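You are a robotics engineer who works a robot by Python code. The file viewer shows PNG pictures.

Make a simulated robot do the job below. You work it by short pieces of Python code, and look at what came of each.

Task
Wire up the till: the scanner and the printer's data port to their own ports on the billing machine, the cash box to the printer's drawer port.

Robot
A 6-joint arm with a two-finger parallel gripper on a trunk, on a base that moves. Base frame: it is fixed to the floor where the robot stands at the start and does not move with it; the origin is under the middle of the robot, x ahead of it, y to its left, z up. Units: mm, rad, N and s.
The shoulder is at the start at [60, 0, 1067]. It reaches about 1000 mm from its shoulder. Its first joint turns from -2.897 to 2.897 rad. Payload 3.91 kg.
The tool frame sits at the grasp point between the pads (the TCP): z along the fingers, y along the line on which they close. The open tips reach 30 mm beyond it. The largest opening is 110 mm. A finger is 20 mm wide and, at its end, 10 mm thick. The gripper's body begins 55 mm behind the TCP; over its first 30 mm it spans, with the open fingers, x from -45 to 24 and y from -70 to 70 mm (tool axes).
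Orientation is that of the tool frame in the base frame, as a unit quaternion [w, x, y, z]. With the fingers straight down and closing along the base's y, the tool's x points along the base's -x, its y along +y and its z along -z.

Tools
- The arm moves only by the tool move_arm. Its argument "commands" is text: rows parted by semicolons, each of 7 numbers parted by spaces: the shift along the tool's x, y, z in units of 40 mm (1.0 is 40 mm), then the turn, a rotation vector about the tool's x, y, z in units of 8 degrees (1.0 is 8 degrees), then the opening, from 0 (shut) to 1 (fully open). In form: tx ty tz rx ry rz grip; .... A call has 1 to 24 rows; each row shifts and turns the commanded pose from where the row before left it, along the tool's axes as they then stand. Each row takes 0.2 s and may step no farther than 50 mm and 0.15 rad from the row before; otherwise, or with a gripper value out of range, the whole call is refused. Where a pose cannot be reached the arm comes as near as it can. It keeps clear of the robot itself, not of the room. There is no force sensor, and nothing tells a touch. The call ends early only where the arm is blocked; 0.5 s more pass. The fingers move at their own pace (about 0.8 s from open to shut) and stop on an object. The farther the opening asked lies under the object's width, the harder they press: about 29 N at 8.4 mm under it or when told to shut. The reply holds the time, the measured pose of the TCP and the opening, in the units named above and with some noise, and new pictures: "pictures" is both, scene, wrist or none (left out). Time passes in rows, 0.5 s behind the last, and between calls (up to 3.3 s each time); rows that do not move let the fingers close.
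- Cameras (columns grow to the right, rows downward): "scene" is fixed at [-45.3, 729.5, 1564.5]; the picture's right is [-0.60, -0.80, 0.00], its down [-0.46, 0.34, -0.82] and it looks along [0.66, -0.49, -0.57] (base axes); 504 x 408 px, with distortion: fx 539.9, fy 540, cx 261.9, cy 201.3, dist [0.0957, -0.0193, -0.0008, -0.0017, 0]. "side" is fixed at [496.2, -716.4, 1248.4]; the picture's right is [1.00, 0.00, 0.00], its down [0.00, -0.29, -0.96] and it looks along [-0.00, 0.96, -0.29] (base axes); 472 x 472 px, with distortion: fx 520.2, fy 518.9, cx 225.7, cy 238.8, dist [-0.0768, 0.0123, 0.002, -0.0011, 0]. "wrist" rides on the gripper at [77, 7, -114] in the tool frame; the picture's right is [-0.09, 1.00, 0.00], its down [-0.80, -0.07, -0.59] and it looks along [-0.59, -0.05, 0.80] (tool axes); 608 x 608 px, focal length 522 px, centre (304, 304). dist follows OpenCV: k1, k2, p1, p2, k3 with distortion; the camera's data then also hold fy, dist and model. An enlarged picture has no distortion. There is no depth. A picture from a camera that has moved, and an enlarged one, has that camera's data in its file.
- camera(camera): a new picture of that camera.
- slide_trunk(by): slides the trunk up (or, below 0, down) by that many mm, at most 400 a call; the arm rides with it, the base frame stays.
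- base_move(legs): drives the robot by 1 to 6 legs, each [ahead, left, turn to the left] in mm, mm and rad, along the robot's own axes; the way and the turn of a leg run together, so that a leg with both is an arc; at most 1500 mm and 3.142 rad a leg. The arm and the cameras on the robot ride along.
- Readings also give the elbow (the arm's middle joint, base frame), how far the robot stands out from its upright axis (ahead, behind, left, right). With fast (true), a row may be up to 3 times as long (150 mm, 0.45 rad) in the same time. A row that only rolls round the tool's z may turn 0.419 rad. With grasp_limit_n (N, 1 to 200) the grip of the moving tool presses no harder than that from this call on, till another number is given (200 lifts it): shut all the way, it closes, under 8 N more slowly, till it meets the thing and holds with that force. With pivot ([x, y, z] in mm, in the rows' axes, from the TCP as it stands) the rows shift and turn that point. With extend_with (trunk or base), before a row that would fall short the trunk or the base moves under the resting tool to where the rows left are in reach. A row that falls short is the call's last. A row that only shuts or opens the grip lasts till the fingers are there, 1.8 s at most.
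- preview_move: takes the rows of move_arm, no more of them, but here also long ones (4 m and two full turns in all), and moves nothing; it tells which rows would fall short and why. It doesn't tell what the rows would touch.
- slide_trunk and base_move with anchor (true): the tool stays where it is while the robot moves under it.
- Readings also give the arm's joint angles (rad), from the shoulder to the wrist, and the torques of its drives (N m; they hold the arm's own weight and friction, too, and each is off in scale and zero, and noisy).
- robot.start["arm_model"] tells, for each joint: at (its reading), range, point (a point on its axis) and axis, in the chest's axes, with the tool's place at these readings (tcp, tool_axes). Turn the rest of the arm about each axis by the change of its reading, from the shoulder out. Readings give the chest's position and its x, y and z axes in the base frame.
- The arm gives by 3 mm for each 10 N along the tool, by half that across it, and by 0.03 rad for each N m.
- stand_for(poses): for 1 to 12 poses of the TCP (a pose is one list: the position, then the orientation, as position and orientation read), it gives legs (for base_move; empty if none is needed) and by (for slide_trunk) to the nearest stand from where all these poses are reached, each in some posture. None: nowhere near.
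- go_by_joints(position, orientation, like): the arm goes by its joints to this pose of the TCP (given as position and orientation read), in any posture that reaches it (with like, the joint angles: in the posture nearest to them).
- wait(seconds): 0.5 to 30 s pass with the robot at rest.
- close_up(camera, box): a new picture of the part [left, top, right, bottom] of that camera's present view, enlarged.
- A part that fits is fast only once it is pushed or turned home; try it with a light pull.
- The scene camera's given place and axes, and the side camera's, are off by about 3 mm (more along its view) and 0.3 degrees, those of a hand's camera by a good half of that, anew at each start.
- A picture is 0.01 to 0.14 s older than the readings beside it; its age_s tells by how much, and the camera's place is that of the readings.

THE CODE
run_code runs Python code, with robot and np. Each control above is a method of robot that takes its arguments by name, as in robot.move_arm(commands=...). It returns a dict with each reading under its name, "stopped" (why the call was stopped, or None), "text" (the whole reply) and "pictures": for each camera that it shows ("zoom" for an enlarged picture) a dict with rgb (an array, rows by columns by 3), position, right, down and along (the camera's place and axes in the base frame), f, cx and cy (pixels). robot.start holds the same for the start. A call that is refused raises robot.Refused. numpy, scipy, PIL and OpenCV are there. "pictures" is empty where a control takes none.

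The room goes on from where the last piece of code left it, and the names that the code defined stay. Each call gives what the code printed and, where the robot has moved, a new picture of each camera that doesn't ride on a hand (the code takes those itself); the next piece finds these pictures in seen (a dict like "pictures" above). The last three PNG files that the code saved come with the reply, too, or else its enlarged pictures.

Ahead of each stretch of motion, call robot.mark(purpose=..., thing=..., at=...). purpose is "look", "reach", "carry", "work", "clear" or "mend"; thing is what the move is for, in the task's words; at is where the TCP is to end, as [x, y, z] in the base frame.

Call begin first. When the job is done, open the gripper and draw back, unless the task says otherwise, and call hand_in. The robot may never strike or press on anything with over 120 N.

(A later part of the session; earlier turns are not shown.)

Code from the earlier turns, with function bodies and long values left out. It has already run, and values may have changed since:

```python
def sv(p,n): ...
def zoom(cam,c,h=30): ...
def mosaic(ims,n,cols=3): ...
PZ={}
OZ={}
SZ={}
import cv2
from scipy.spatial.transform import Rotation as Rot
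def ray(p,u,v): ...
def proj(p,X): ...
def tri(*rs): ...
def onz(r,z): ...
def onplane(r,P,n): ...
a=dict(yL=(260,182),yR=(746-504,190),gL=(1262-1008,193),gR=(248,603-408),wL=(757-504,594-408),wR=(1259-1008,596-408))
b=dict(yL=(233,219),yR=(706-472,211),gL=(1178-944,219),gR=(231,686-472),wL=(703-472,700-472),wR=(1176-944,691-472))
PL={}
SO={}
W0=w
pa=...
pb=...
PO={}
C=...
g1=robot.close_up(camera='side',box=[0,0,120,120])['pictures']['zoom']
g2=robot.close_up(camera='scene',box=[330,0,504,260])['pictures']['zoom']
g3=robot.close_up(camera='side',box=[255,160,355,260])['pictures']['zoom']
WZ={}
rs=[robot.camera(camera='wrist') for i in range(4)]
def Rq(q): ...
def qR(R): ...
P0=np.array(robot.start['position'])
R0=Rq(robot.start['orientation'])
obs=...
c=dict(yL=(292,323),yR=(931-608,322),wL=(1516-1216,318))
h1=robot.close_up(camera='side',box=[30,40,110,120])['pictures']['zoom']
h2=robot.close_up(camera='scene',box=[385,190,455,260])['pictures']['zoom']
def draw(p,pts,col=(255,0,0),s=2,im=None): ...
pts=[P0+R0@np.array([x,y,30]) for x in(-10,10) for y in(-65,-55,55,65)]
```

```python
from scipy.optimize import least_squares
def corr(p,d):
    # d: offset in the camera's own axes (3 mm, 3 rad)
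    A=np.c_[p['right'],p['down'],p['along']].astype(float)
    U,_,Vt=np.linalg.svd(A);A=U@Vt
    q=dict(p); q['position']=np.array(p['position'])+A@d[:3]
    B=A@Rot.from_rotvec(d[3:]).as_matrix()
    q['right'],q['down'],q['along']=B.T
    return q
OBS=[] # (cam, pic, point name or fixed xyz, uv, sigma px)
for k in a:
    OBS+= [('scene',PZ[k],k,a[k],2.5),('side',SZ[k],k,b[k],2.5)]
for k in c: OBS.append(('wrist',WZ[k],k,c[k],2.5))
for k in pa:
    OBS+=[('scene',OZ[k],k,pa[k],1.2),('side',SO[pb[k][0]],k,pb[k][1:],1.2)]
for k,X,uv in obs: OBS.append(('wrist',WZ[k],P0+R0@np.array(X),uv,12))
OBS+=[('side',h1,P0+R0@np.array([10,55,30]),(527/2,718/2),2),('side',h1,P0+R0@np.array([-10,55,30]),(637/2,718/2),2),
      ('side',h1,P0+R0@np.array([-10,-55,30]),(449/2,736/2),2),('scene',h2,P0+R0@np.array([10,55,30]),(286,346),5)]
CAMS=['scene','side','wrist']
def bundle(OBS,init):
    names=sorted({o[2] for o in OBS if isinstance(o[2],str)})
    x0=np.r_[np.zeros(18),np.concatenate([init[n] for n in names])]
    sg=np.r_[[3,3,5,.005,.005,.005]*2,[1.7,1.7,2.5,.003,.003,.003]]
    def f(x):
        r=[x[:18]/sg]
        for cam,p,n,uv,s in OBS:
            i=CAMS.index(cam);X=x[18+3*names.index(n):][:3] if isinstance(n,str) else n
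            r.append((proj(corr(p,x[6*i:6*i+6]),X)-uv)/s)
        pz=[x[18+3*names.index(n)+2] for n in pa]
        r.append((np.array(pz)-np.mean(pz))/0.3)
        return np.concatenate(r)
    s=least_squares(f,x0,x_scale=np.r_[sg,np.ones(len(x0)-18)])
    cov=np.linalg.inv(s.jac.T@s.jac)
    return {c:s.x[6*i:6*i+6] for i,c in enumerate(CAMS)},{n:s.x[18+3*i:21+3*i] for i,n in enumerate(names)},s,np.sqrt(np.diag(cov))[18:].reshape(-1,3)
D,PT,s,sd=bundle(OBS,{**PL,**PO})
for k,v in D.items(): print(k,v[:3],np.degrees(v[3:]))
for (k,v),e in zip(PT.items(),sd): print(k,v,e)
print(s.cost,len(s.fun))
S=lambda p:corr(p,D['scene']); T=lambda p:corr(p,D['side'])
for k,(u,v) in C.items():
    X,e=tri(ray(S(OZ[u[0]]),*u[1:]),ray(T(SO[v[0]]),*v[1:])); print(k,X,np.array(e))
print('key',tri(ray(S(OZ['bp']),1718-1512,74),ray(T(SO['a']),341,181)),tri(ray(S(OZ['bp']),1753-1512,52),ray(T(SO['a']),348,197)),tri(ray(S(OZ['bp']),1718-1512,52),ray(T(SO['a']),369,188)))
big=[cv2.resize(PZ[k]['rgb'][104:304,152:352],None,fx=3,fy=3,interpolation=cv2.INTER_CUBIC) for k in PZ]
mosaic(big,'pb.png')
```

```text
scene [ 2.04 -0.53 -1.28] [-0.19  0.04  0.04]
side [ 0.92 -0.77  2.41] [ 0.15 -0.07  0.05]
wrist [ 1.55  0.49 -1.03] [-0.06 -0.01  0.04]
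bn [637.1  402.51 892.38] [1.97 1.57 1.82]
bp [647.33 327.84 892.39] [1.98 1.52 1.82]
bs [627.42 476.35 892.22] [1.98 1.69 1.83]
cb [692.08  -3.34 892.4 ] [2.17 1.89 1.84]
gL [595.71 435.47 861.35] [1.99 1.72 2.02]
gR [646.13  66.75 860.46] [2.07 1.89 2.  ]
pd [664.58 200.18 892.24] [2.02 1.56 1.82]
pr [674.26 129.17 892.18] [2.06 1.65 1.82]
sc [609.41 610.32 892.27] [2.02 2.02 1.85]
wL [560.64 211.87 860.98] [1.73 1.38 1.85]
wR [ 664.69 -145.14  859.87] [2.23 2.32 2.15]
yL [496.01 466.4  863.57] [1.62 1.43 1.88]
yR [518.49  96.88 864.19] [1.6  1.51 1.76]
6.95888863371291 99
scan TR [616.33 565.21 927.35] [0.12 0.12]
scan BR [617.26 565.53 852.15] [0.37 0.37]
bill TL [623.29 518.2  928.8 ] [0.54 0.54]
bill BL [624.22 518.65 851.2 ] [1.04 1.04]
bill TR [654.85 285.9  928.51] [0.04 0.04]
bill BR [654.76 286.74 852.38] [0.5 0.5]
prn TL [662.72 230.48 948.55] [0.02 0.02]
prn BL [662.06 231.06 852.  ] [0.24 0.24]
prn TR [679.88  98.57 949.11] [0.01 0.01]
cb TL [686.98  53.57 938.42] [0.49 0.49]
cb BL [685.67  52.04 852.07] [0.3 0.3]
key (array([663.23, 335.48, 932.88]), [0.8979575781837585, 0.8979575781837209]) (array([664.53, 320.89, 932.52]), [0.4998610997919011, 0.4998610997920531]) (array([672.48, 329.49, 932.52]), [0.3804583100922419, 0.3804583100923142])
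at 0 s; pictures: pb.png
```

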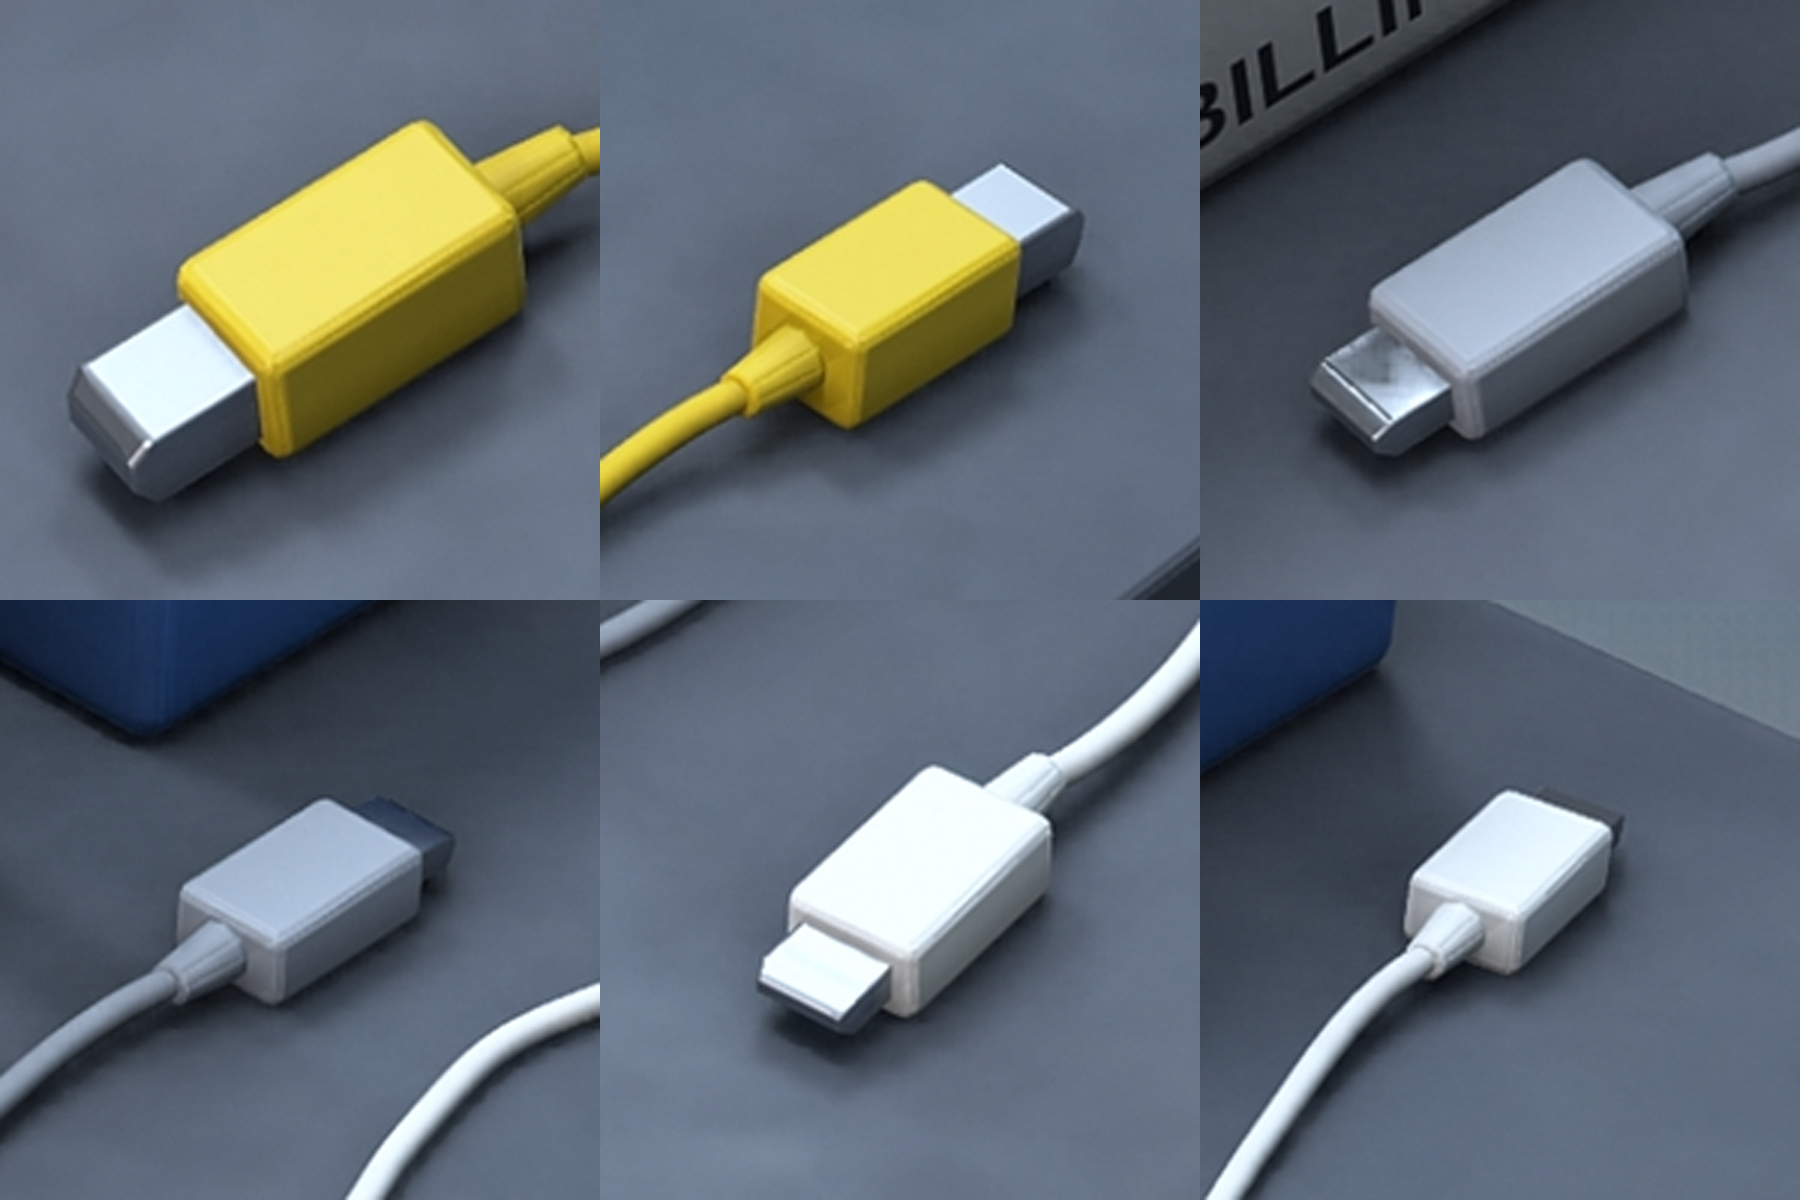

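```python
def up(k,u,v):
    i=list(PZ).index(k); return ((u-600*(i%3))/3+152,(v-600*(i//3))/3+104)
cor=dict(yL=[(176,268),(425,116),(520,208),(273,370)],yR=[(757,280),(922,176),(1022,243),(858,349)],gL=[(1368,291),(1584,154),(1686,235),(1471,378)],
 gR=[(178,889),(326,794),(424,852),(276,952)],wL=[(788,897),(930,762),(1055,820),(914,960)],wR=[(1408,881),(1506,786),(1614,824),(1517,922)])
for k,cs in cor.items():
    X=np.array([onz(ray(S(PZ[k]),*up(k,*u)),PT[k][2]-0.5) for u in cs])
    ax=(X[0]-X[1]+X[3]-X[2])/2; wd=(X[0]-X[3]+X[1]-X[2])/2
    print(k,X.mean(0),'len',np.linalg.norm(ax),'w',np.linalg.norm(wd),'dir',np.degrees(np.arctan2(ax[1],ax[0])),np.degrees(np.arctan2(wd[1],wd[0])))
# heights and tips
def vert(k,u1,u2):
    A=onz(ray(S(PZ[k]),*up(k,*u1)),PT[k][2]-0.5); o,d=ray(S(PZ[k]),*up(k,*u2)); t=(A[:2]-o[:2])@d[:2]/(d[:2]@d[:2]); return A[2]+0.5-(o+t*d)[2]
print(vert('yL',(273,370),(281,460)),vert('gL',(1471,378),(1474,441)),vert('wL',(914,960),(911,1018)))
for k,us,dz in [('gL',[(1322,365),(1392,423),(1451,387),(1311,388),(1373,441)],3),('yL',[(87,370),(152,440),(254,376),(70,398),(128,470)],3),('wL',[(764,965),(842,1008),(890,965),(758,982),(832,1022)],3)]:
    X=np.array([onz(ray(S(PZ[k]),*up(k,*u)),PT[k][2]-dz-(1.2 if i>2 else 0)) for i,u in enumerate(us)]); print(k,X,np.linalg.norm(X[0]-X[1]),np.linalg.norm(X[1]-X[2]),np.linalg.norm(X[3]-X[4]))
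ports=np.array([PT[k] for k in pa]); cf=np.polyfit(ports[:,1],ports[:,0],1); print(cf,np.degrees(np.arctan(-cf[0])),ports[:,0]-np.polyval(cf,ports[:,1]))
# scanner head
hz=robot.close_up(camera='scene',box=[0,225,110,335])['pictures']['zoom']
mosaic([cv2.resize(hz['rgb'],None,fx=2,fy=2),cv2.resize(g3['rgb'],None,fx=2,fy=2)],'head.png',2)
```

```text
yL [495.06 465.12 863.07] len 27.106559713283893 w 14.716865700422337 dir 94.41643729058747 4.965129459198988
yR [517.48  94.82 863.69] len 27.34439973819222 w 15.12626476690776 dir 94.46907550243172 2.970943500850414
gL [595.31 433.3  860.85] len 26.922378757919862 w 16.28843221831426 dir 98.50083729352622 8.660917096238018
gR [645.57  64.86 859.96] len 27.96923433304276 w 16.48079574512856 dir 98.71200657586306 4.8019985788157244
wL [559.63 210.15 860.48] len 27.552789973341145 w 16.410164598707638 dir 107.25607579101397 16.692627628825075
wR [ 664.56 -147.44  859.37] len 29.264035619635315 w 16.040354296184457 dir 107.44709008380914 16.117323759727267
12.636589521074711 9.16174381449241 8.825575733860433
gL [[597.67 455.3  858.35]
 [586.75 453.55 858.35]
 [587.51 446.58 858.35]
 [596.68 457.19 857.15]
 [586.84 455.73 857.15]] 11.055202197126533 7.011413671480927 9.951772811449914
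yL [[498.26 490.42 860.57]
 [488.07 489.64 860.57]
 [488.81 478.84 860.57]
 [497.37 492.77 859.37]
 [487.38 492.57 859.37]] 10.21685431418869 10.822298054196729 9.985422206309838
wL [[558.68 232.61 857.98]
 [548.4  230.15 857.98]
 [550.62 221.79 857.98]
 [557.97 233.96 856.78]
 [548.33 231.53 856.78]] 10.571680661216853 8.645583380046144 9.946581702990208
[ -0.13 691.59] 7.680167022267654 [ 0.12  0.06 -0.22 -0.06 -0.02  0.08  0.04]
at 0 s; pictures: none, as the robot has not moved
```

View /workdir/runs/start0/head.png

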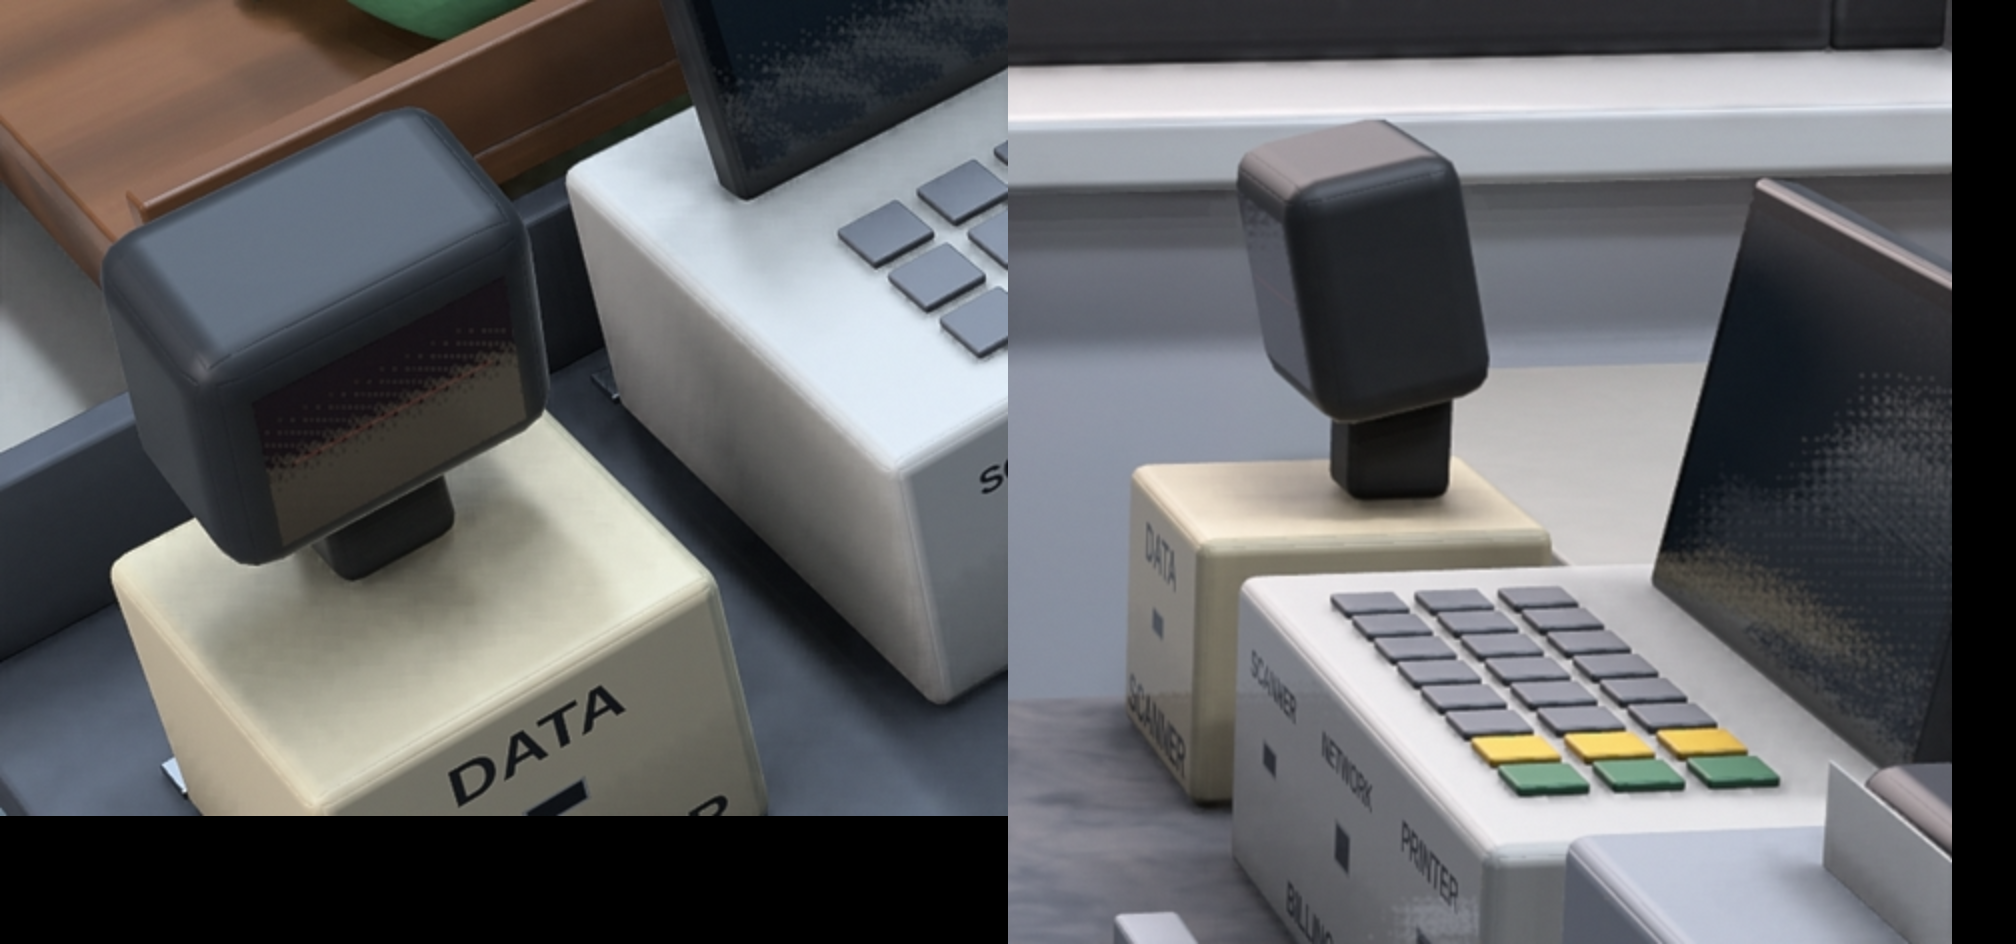

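```python
from scipy.spatial.transform import Slerp
from scipy.interpolate import BSpline
Zv=np.array([0,0,1.])
def dv(yaw): return np.array([np.cos(np.radians(yaw)),np.sin(np.radians(yaw)),0])
def Rt(yaw,tilt=10,roll=0):
    d=dv(yaw);t=np.radians(tilt)
    x=-d*np.cos(t)-Zv*np.sin(t); z=-Zv*np.cos(t)+d*np.sin(t)
    return Rot.from_rotvec(d*np.radians(roll)).as_matrix()@np.c_[x,np.cross(z,x),z]
def ang(R):
    y=R[:,1]; d=np.cross(y,Zv); d/=np.linalg.norm(d)
    return np.degrees([np.arctan2(d[1],d[0]),np.arctan2(R[:,2]@d,R[:,0]@-d),np.arcsin(y[2])])
CMD=dict(p=np.array([196.1,298.7,1252.5]),R=R0.copy(),g=1.0)
LOG=[]
def rows_of(poses,st=None):
    st=st or CMD; p,R=st['p'],st['R'];rows=[]
    for q,Q,g in poses:
        rows.append(np.r_[R.T@(q-p)/40,Rot.from_matrix(R.T@Q).as_rotvec()/np.radians(8),g]); p,R=q,Q
    return rows
def txt(rows): return '; '.join(' '.join('%.5f'%v for v in r) for r in rows)
def plan(ctrl,v=40,w=0.135,nmin=3,ramp=0.3):
    # ctrl: control poses (p,R,g) after the present one; a smooth curve that cuts their corners
    P=np.array([CMD['p']]+[c[0] for c in ctrl]); G=np.array([CMD['g']]+[c[2] for c in ctrl])
    A=[ang(CMD['R'])]
    for c in ctrl:
        a_=ang(c[1]); A.append(a_)
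    A=np.array(A)
    n=len(P);k=min(2,n-1)
    kn=np.r_[[0]*k,np.linspace(0,1,n-k+1),[1]*k]
    sp=BSpline(kn,np.c_[P,A,G],k); u=np.linspace(0,1,600);Y=sp(u)
    dY=np.diff(Y,axis=0)
    ds=np.sqrt((np.linalg.norm(dY[:,:3],axis=1)/v)**4+(np.radians(np.linalg.norm(dY[:,3:6],axis=1))/w)**4)**.5+1e-9
    s=np.r_[0,np.cumsum(ds)]; L=s[-1]
    nr=min(3.0,max(1.0,ramp*L)); N=max(nmin,int(np.ceil(L+nr)))
    t=np.linspace(0,N,2001); vel=np.minimum(1,np.minimum(t,N-t)/nr); c=np.r_[0,np.cumsum((vel[1:]+vel[:-1])/2)];c/=c[-1]
    uu=np.interp(np.interp(np.arange(1,N+1),t,c)*L,s,u)
    out=[(y[:3],Rt(*y[3:6]),float(np.clip(y[6],0,1))) for y in sp(uu)]
    out[-1]=(np.array(ctrl[-1][0],float),ctrl[-1][1],ctrl[-1][2])
    return out
def run(poses,**kw):
    global LAST
    for i in range(0,len(poses),24):
        ch=poses[i:i+24]
        r=robot.move_arm(commands=txt(rows_of(ch)),**kw); LAST=r
        CMD.update(p=np.array(ch[-1][0],float),R=ch[-1][1],g=ch[-1][2])
        Pm=np.array(r['position']);Rm=Rq(r['orientation'])
        LOG.append((dict(CMD),r))
        print('t',r['t'],'rows',len(ch),'meas',Pm,ang(Rm),'w',r['width'],'| err',Pm-CMD['p'],np.degrees(Rot.from_matrix(Rm@CMD['R'].T).as_rotvec()),'stopped',r['stopped'])
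        if r['stopped']: print(r['text']); break
    return r
def prev(poses):
    print(len(poses),robot.preview_move(commands=txt(rows_of(poses[:24])))['text'])
ZT=851.0
def grasp_pose(c,yaw,tilt=10,roll=0,h=3.2,back=2):
    R=Rt(yaw,tilt,roll); tip=np.array([c[0],c[1],ZT+h])-dv(yaw)*back
    return tip-30*R[:,2],R
gp,gR_=grasp_pose([595.5,434.4],98.5,10,-2.5,3.8)
hov=gp-55*gR_[:,2]
print(gp,hov,ang(gR_),ang(Rt(20,10,0)))
path=plan([(hov-110*gR_[:,2]+np.array([-25,0,0]),gR_,0.28),(hov,gR_,0.28)])
prev(path)
for q,Q,g in path: print(q,ang(Q),round(g,2))
```

```text
[595.29 427.08 884.32] [594.37 417.28 938.43] [98.5 10.  -2.5] [20. 10.  0.]
19 every row is in reach
[ 200.41  299.85 1250.11] [ 1.14  0.12 -0.03] 0.99
[ 213.33  303.3  1242.9 ] [ 4.56  0.46 -0.12] 0.97
[ 234.86  309.07 1230.75] [10.26  1.04 -0.26] 0.93
[ 260.72  316.03 1215.92] [17.08  1.73 -0.43] 0.88
[ 286.58  323.02 1200.79] [23.88  2.42 -0.61] 0.83
[ 312.45  330.07 1185.32] [30.65  3.11 -0.78] 0.78
[ 338.32  337.17 1169.47] [37.4   3.8  -0.95] 0.73
[ 364.2   344.32 1153.18] [44.11  4.48 -1.12] 0.68
[ 390.07  351.55 1136.37] [50.78  5.16 -1.29] 0.63
[ 415.93  358.85 1118.96] [57.41  5.83 -1.46] 0.58
[ 441.76  366.24 1100.82] [63.96  6.49 -1.62] 0.53
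[ 467.54  373.75 1081.77] [70.44  7.15 -1.79] 0.49
[ 493.21  381.39 1061.57] [76.79  7.8  -1.95] 0.44
[ 518.66  389.19 1039.82] [82.96  8.42 -2.11] 0.39
[ 543.66  397.19 1015.89] [88.82  9.02 -2.25] 0.35
[567.49 405.41 988.72] [94.07  9.55 -2.39] 0.31
[584.83 412.25 962.41] [97.4   9.89 -2.47] 0.29
[592.56 416.11 944.66] [98.42  9.99 -2.5 ] 0.28
[594.37 417.28 938.43] [98.5 10.  -2.5] 0.28
at 0 s; pictures: scene, side
```

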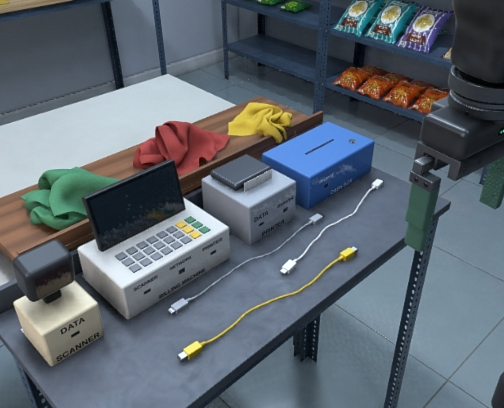

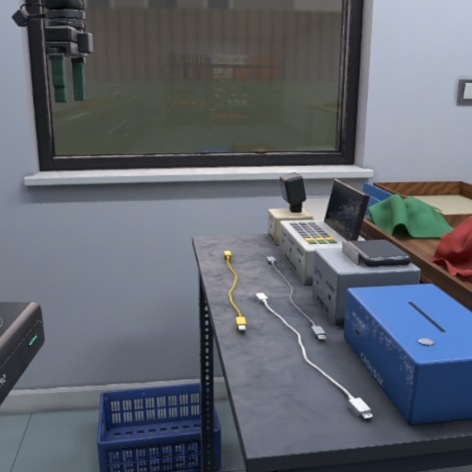

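```python
hov=gp-60*gR_[:,2]+np.array([-3,0,0])
robot.mark(purpose='reach',thing='scanner cable (grey), first plug',at=list(map(float,gp)))
path=plan([(hov-110*gR_[:,2]+np.array([-25,0,0]),gR_,0.28),(hov,gR_,0.28)])
r=run(path,pictures='wrist')
print(r['text'])
w=r['pictures']['wrist']; sv(w,'w.png')
def camtool(w,r):
    P=np.array(r['position']);R=Rq(r['orientation']); return R.T@(w['position']-P),R.T@np.c_[w['right'],w['down'],w['along']]
np.set_printoptions(precision=4); print(camtool(w,r)); np.set_printoptions(precision=2)
W=lambda p:corr(p,D['wrist'])
uv=proj(W(w),[595.5,434.4,861]); print(uv)
z1=zoom('wrist',uv+[0,10],60); sv(draw(W(z1),[[595.5,434.4,861]]),'z.png')
```

```text
t 5.0 rows 19 meas [594.  416.  944.8] [98.42 10.16 -2.46] w 31.0 | err [ 2.72 -0.39  1.45] [ 0.15  0.06 -0.08] stopped None
t: 5.0
position: [594.0, 416.0, 944.8]
orientation: [-0.074, 0.755, -0.649, -0.053]
width: 31.0
joint angles: [-0.719, 1.005, 0.0, 0.958, 0.145, 1.049, -1.066]
joint torques: [-0.06, -25.91, 0.37, -8.06, -0.87, 0.08, -0.06]
elbow: [312.7, 222.7, 1339.6]
joints allow a turn about the tool's z of: [4.014, -1.92]
trunk travel left (down, up): [-482.0, 58.0]
robot x, y, heading: [2.8, -2.0, -0.0]
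stands out: [651.0, 280.0, 482.0, 280.0]
chest position: [1.8, 0.8, 1066.7]
chest axes: [[1.0, 0.0, -0.0013], [0.0, 1.0, -0.0016], [0.0013, 0.0016, 1.0]]
(array([  77.7301,    6.7395, -113.5658]), array([[-0.0858, -0.8017, -0.5915],
       [ 0.9963, -0.0697, -0.05  ],
       [-0.0011, -0.5936,  0.8047]]))
[298.64 169.71]
at 5 s; pictures: scene, side, w.png, z.png
```

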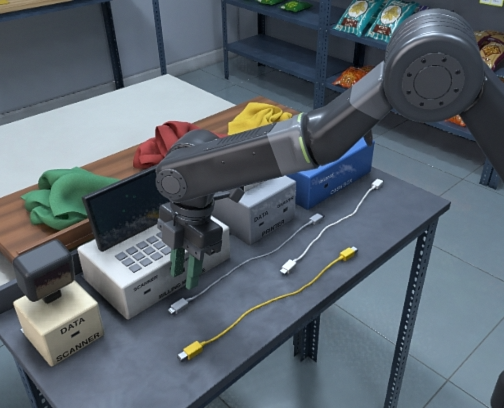

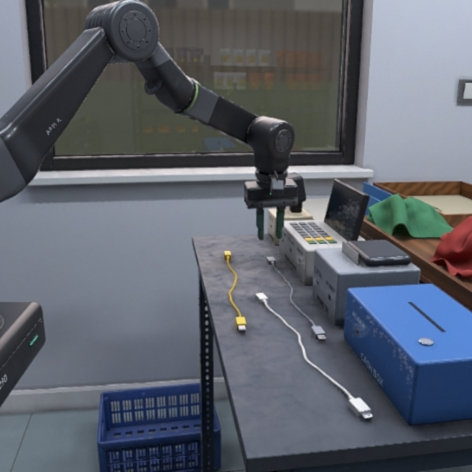

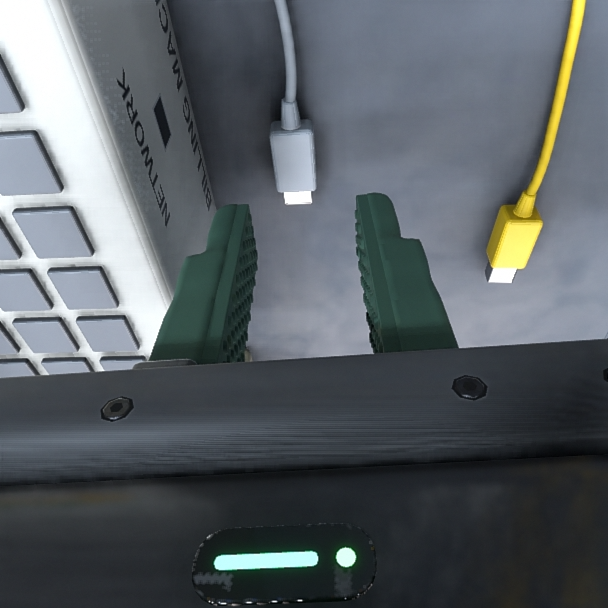

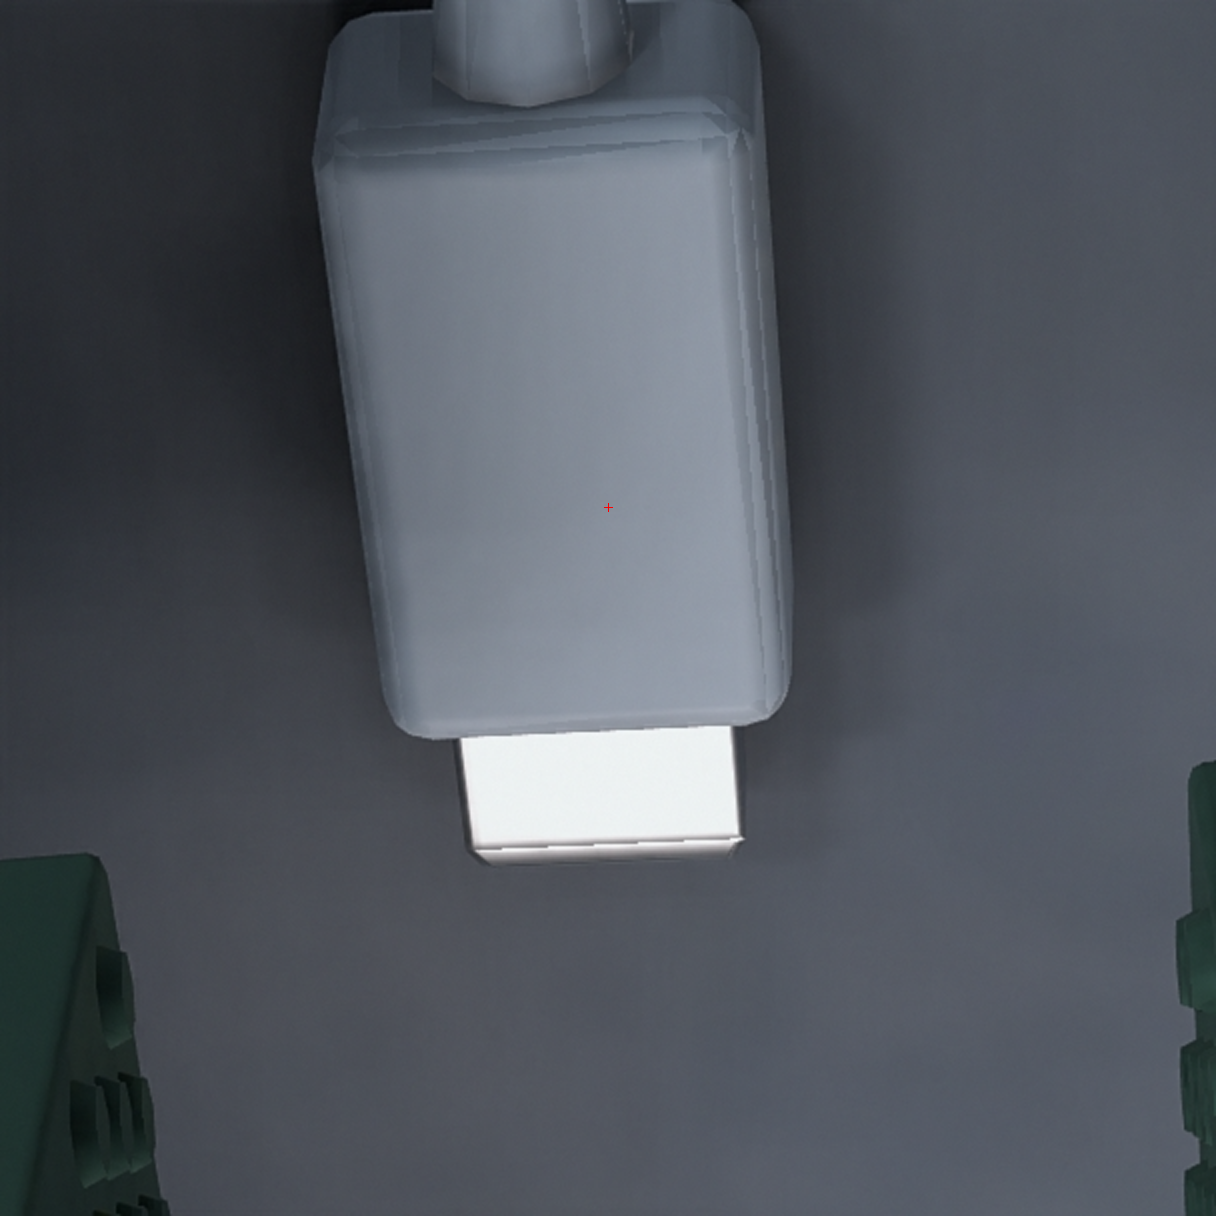

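```python
H1=w
z1=zoom('wrist',(294,158),55); z2=zoom('wrist',(514,240),55); z3=zoom('wrist',(160,125),55); z4=zoom('wrist',(305,235),80)
s1=zoom('side',(272,240),39); s2=zoom('scene',(185,285),34)
mosaic([z['rgb'] for z in (z1,z2,z3,z4,s1,s2)],'z.png')
print(w['position'],z1['position'],z4['position'])
```

```text
[ 597.3  318.9 1042.5] [ 597.3  318.9 1042.5] [ 597.3  318.9 1042.5]
at 5 s; pictures: z.png
```

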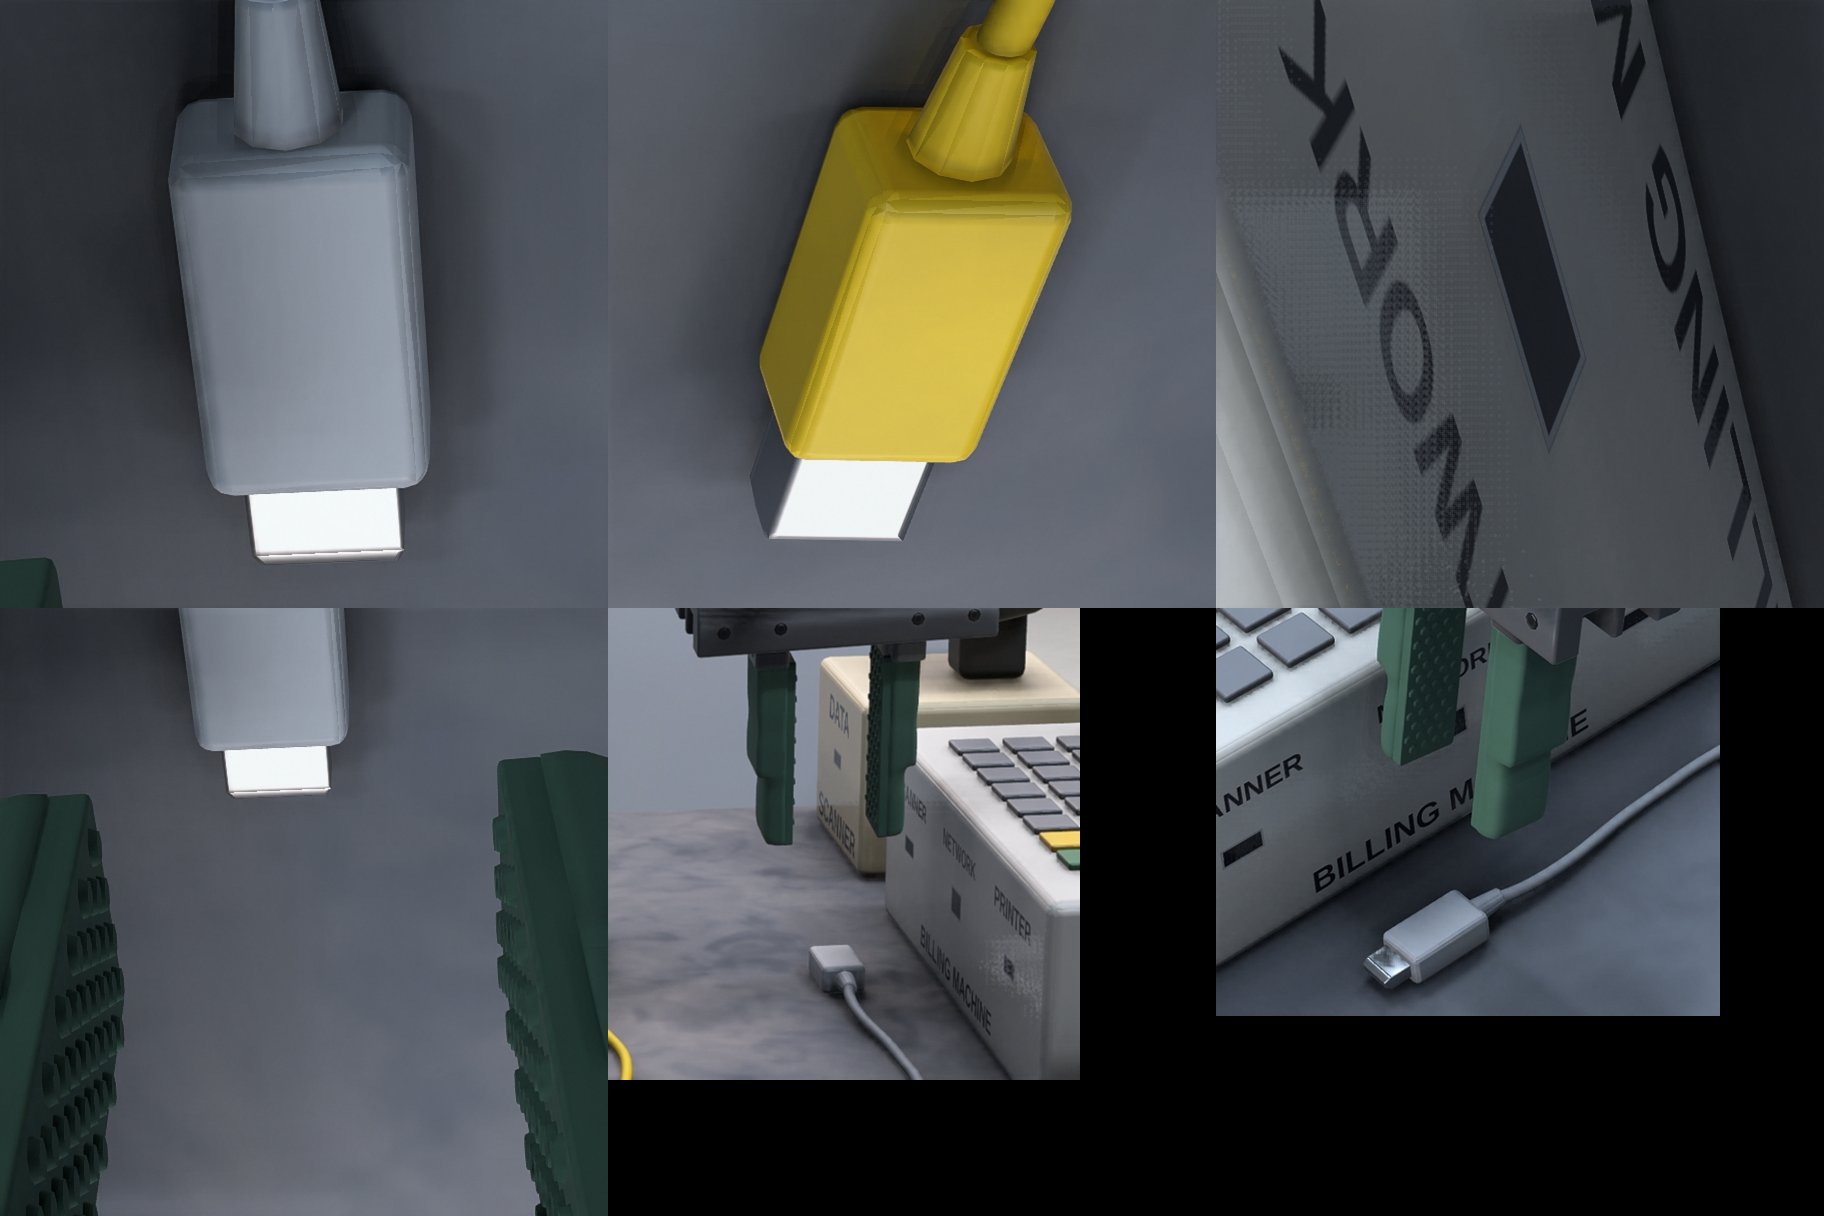

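```python
def diag(cs):
    h=[np.r_[c,1.] for c in cs]; x=np.cross(np.cross(h[0],h[2]),np.cross(h[1],h[3])); return x[:2]/x[2]
A0=R0.T@np.c_[W0['right'],W0['down'],W0['along']]
def orth(A): U,_,Vt=np.linalg.svd(A); return U@Vt
A0=orth(A0); C0=np.array([77.3,6.6,-113.7])
def tcp_of(w):
    R=orth(np.c_[w['right'],w['down'],w['along']])@A0.T; return w['position']-R@C0,R
P1,R1=tcp_of(H1); print(P1,ang(R1),CMD['p']); Ps,Rs=tcp_of(W0); print(Ps)
OBS=[]
for k in a:
    OBS+= [('scene',PZ[k],k,diag([up(k,*u) for u in cor[k]]),1.5),('side',SZ[k],k,b[k],2)]
for k in c: OBS.append(('wrist',WZ[k],k,c[k],3))
for k in pa:
    OBS+=[('scene',OZ[k],k,pa[k],1.2),('side',SO[pb[k][0]],k,pb[k][1:],1.2)]
for k,X,uv in obs: OBS.append(('wrist',WZ[k],Ps+Rs@np.array(X),uv,15))
OBS+=[('side',h1,Ps+Rs@np.array([10,55,30]),(527/2,718/2),3),('side',h1,Ps+Rs@np.array([-10,55,30]),(637/2,718/2),3),
      ('side',h1,Ps+Rs@np.array([-10,-55,30]),(449/2,736/2),3),('scene',h2,Ps+Rs@np.array([10,55,30]),(286,346),8)]
gc=[(175,172),(408,156),(428,484),(213,497)]
OBS+=[('wrist',z1,'gL',diag(gc),6),('wrist',z2,'yL',diag([(268,205),(463,207),(362,463),(187,460)]),6),
      ('wrist',z3,'bn',diag([(1521-1216,142),(1581-1216,357),(1549-1216,435),(1484-1216,216)]),4)]
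F=lambda X:P1+R1@np.array(X,float)
new=[('wrist',z4,F([10,-15.5,30]),(91,793-608),8),('wrist',z4,F([10,15.5,30]),(498,760-608),8),
     ('side',s1,F([10,15.5,30]),(792-608,845-608),2),('side',s1,F([10,-15.5,30]),(879-608,838-608),2),
     ('scene',s2,F([-10,-15.5,30]),(1402-1216,766-608),2),('scene',s2,F([10,-15.5,30]),(1452-1216,741-608),3)]
OBS+=new
for o in new: print(o[0],proj(corr(o[1],D[o[0]]),o[2]),o[3])
D,PT,s,sd=bundle(OBS,PT)
for k,v in D.items(): print(k,v[:3],np.degrees(v[3:]))
for (k,v),e in zip(PT.items(),sd): print(k,v,e)
print(s.cost,len(s.fun))
for o in OBS:
    e=(proj(corr(o[1],D[o[0]]),PT[o[2]] if isinstance(o[2],str) else o[2])-o[3])/o[4]
    if np.abs(e).max()>1.3: print(o[0],o[2],e)
X=np.array([onz(ray(W(z1),*u),PT['gL'][2]-0.4) for u in gc]); ax=(X[3]-X[0]+X[2]-X[1])/2; print(X,np.linalg.norm(ax),np.degrees(np.arctan2(ax[1],ax[0])),np.linalg.norm(X[0]-X[1]))
for k,(u,v) in C.items():
    X,e=tri(ray(S(OZ[u[0]]),*u[1:]),ray(T(SO[v[0]]),*v[1:])); print(k,X)
```

```text
[593.72 415.41 944.42] [98.47 10.07 -2.38] [591.28 416.39 943.35]
[ 196.2  297.9 1252.1]
wrist [ 77.44 179.36] (91, 185)
wrist [467.98 147.8 ] (498, 152)
side [195.58 239.04] (184, 237)
side [276.47 232.31] (271, 230)
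scene [182.97 152.47] (186, 158)
scene [237.26 128.57] (236, 133)
scene [ 2.76  0.17 -0.32] [-0.09 -0.04  0.17]
side [-0.4  -0.37 -3.74] [ 0.1   0.12 -0.12]
wrist [ 0.06 -0.14 -0.68] [-0.18 -0.06  0.04]
bn [640.46 401.5  891.47] [0.36 0.4  0.49]
bp [650.66 326.85 891.51] [0.51 0.57 0.5 ]
bs [630.91 475.61 891.33] [0.5  0.52 0.51]
cb [695.22  -4.96 891.43] [0.89 1.   0.54]
gL [598.85 432.38 860.15] [0.41 0.46 0.62]
gR [648.67  63.88 859.69] [0.86 0.97 0.7 ]
pd [667.8  198.98 891.36] [0.62 0.71 0.51]
pr [677.44 127.84 891.27] [0.71 0.81 0.52]
sc [613.06 609.86 891.36] [0.62 0.61 0.51]
wL [562.64 209.37 859.55] [0.68 0.66 0.66]
wR [ 667.12 -148.34  858.89] [1.14 1.26 0.82]
yL [497.88 464.6  862.54] [0.41 0.43 0.57]
yR [520.18  94.09 862.94] [0.78 0.8  0.65]
11.969536743612021 117
side [580.36 408.77 912.52] [ 1.81 -0.55]
side [611.   413.33 913.8 ] [-1.47 -0.28]
scene [611.   413.33 913.8 ] [1.37 0.26]
[[608.67 420.49 859.75]
 [592.71 418.08 859.75]
 [589.24 444.63 859.75]
 [605.4  447.1  859.75]] 26.7880627364063 97.23264061231167 16.145507774090603
scan TR [619.75 564.62 926.6 ]
scan BR [621.02 564.99 851.05]
bill TL [626.64 517.52 928.08]
bill BL [627.93 518.01 850.12]
bill TR [657.96 284.85 927.85]
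bill BR [658.23 285.65 851.34]
prn TL [665.7  229.37 947.99]
prn BL [665.5  229.88 850.95]
prn TR [682.8   97.27 948.5 ]
cb TL [689.96  52.18 937.72]
cb BL [689.05  50.51 850.9 ]
at 5 s; pictures: none, as the robot has not moved
```

```python
ZT=849.8
gp,gR_=grasp_pose([598.9,432.5],97.5,10,-2.0,3.6)
ERR=P1-CMD['p']; print(ERR,gp)
tgt=gp-6*gR_[:,2]
r=run(plan([(tgt-ERR,gR_,0.28)],v=20),pictures='wrist')
w=r['pictures']['wrist']; H2=w; P2,R2=tcp_of(w); print(P2,ang(R2),P2-tgt,P2-CMD['p'])
z5=zoom('wrist',(305,240),75); s3=zoom('side',(275,240),39)
mosaic([w['rgb'],z5['rgb'],cv2.resize(s3['rgb'],(608,608))],'z.png')
```

```text
[ 2.44 -0.98  1.07] [598.82 425.22 882.93]
t 6.3 rows 4 meas [596.5 425.1 887.4] [97.64  9.95 -1.97] w 31.0 | err [ 0.19 -0.04 -0.36] [-0.05  0.02  0.14] stopped None
[595.38 423.85 887.34] [97.59  9.88 -2.03] [-3.37 -0.3  -1.49] [-0.93 -1.29 -0.42]
at 6 s; pictures: scene, side, z.png
```

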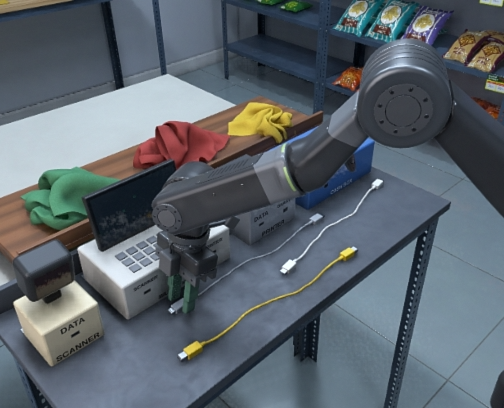

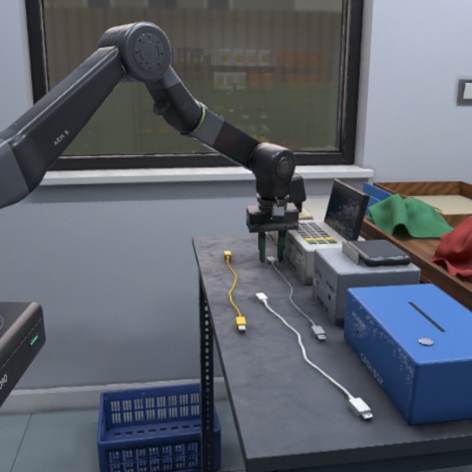

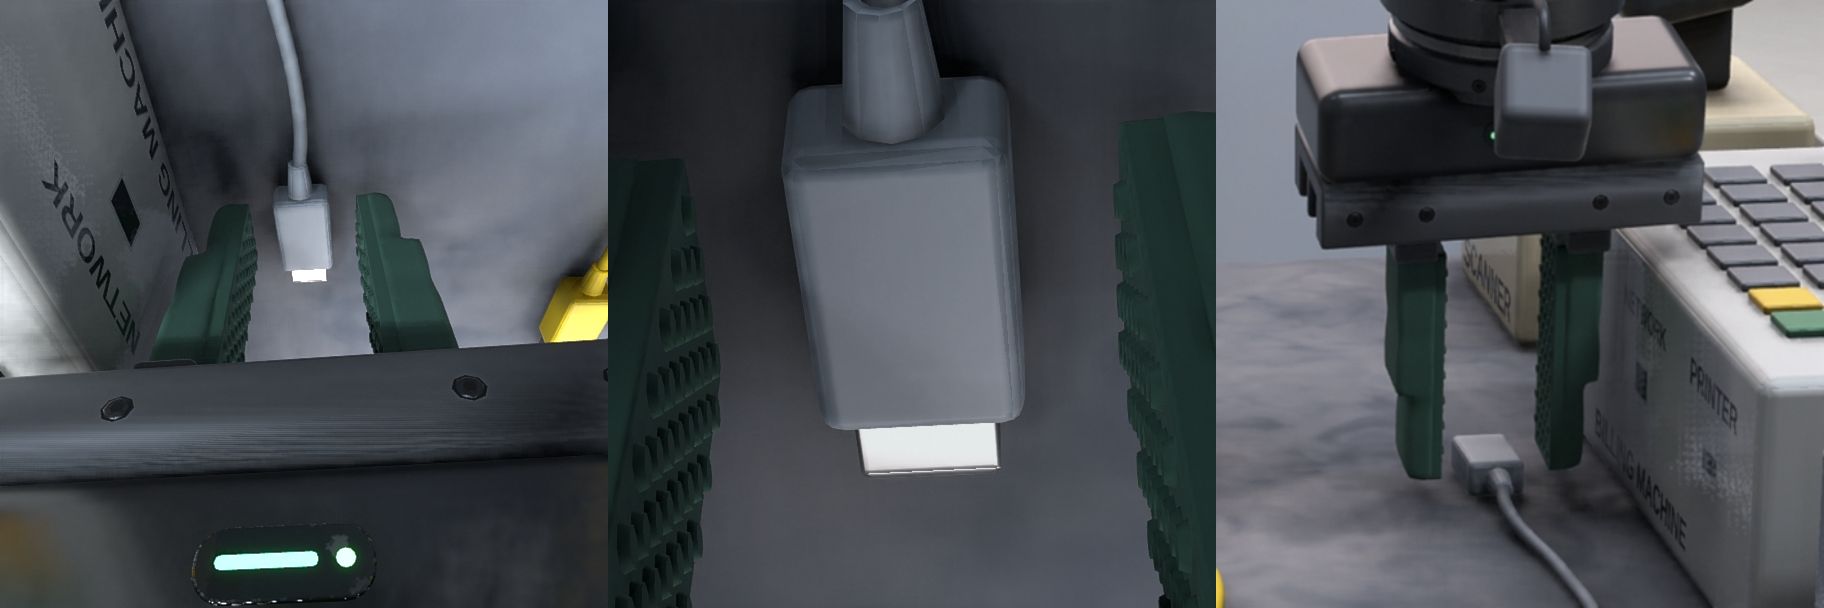

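```python
AM=robot.start['arm_model']
def fk(q):
    Tm=np.eye(4)
    for i in range(7):
        ax=np.array(AM['axis'][i])
        if not ax.any(): continue
        Rr=Rot.from_rotvec(ax/np.linalg.norm(ax)*(q[i]-AM['at'][i])).as_matrix(); p=np.array(AM['point'][i])
        M=np.eye(4);M[:3,:3]=Rr;M[:3,3]=p-Rr@p; Tm=Tm@M
    return (Tm@np.r_[AM['tcp'],1])[:3],Tm[:3,:3]@np.array(AM['tool_axes']).T
for cmd,r in [(None,robot.start)]+LOG:
    p,R=fk(r['joint angles']); Ac=np.array(r['chest axes']).T
    print('cmd',None if cmd is None else cmd['p'],'read',r['position'],'fk',p+[0,0,1067],'fk+chest',Ac@p+r['chest position'],r['chest position'],r['robot x, y, heading'],r['chest axes'][2],r['joint torques'])
gc2=[(786-608,163),(1007-608,150),(1022-608,420),(826-608,431)]
print(onz(ray(W(z5),*diag(gc2)),860.15))
# plug in the tool frame from its own size
def box_in_tool(z,cs,L=26.8,Wd=16.1):
    P,R=tcp_of(z); zz=W(z)
    M=np.array([[-L/2,-Wd/2,0],[-L/2,Wd/2,0],[L/2,Wd/2,0],[L/2,-Wd/2,0]])
    def f(x): return (proj(zz,x[:3]+M@Rot.from_euler('z',x[3]).as_matrix().T)-np.array(cs)).ravel()
    s=least_squares(f,np.r_[P+R@[0,0,30],np.radians(ang(R)[0])]); return s.x[:3],np.degrees(s.x[3]),R.T@(s.x[:3]-P),np.abs(s.fun).max()
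print(box_in_tool(z1,gc)); print(box_in_tool(z5,gc2))
k=472/608
for X,uv in [([10,15.5,30],(1441-1216,478)),([10,-15.5,30],(1550-1216,470))]:
    print(onplane(ray(T(s3),uv[0]*k,uv[1]*k),P2+R2@X,np.array([0,1,0]))-(P2+R2@X))
for X,uv in [([10,15.5,30],(184,237)),([10,-15.5,30],(271,230))]:
    print(onplane(ray(T(s1),*uv),P1+R1@X,np.array([0,1,0]))-(P1+R1@X))
```

```text
cmd None read [196.2, 299.7, 1252.9] fk [ 197.28  297.47 1252.97] fk+chest [ 195.83  298.48 1252.65] [-1.4, 0.9, 1066.8] [2.8, -2.0, -0.0] [-0.0003, 0.0006, 1.0] [-0.34, -6.29, 0.35, -9.32, -1.0, 0.14, 0.0]
cmd [591.28 416.39 943.35] read [594.0, 416.0, 944.8] fk [592.51 413.91 945.86] fk+chest [594.15 414.52 944.13] [1.8, 0.8, 1066.7] [2.8, -2.0, -0.0] [0.0013, 0.0016, 1.0] [-0.06, -25.91, 0.37, -8.06, -0.87, 0.08, -0.06]
cmd [596.31 425.14 887.76] read [596.5, 425.1, 887.4] fk [595.98 422.63 889.97] fk+chest [597.72 423.15 888.1 ] [2.0, 0.8, 1066.7] [2.8, -2.0, -0.0] [0.0015, 0.0016, 1.0] [-0.58, -27.41, 0.26, -7.43, -0.92, 0.08, 0.0]
[595.6  431.33 860.15]
(array([598.99, 432.37, 860.08]), np.float64(97.54247538844643), array([-0.97, -4.21, 86.08]), np.float64(2.3372529093791172))
(array([595.6 , 432.25, 859.02]), np.float64(97.33913883534879), array([-3.31, -0.32, 29.35]), np.float64(1.1976206954226427))
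[2.55 0.   0.27]
[4.67 0.   0.4 ]
[-1.35  0.   -0.44]
[ 1.12  0.   -0.22]
at 6 s; pictures: none, as the robot has not moved
```

```python
def TP(): return CMD['p']+ERR,CMD['R']
def fix(p,pose=None):
    P,R=pose or TP(); q=dict(p); q['position']=P+R@C0; q['right'],q['down'],q['along']=(R@A0).T; q['pose']=(P.copy(),R.copy()); return q
def wz(c,h): return fix(zoom('wrist',c,h))
def wcam(): return fix(robot.camera(camera='wrist')['pictures']['wrist'])
z5=fix(z5); H2=fix(H2); P2,R2=TP()
p=CMD['p']+5.8*gR_[:,2]-0.2*gR_[:,1]
r=run(plan([(p,gR_,0.26)],v=10,nmin=2)+[(p,gR_,0.0)])
z6=wz((305,255),60); s4=zoom('side',(275,245),39)
mosaic([wcam()['rgb'],z6['rgb'],cv2.resize(s4['rgb'],(608,608))],'z.png')
```

```text
t 7.6 rows 3 meas [597.2 425.7 881.8] [97.58  9.72 -1.87] w 16.2 | err [ 0.62 -0.49 -0.26] [-0.29  0.09  0.07] stopped None
at 8 s; pictures: scene, side, z.png
```

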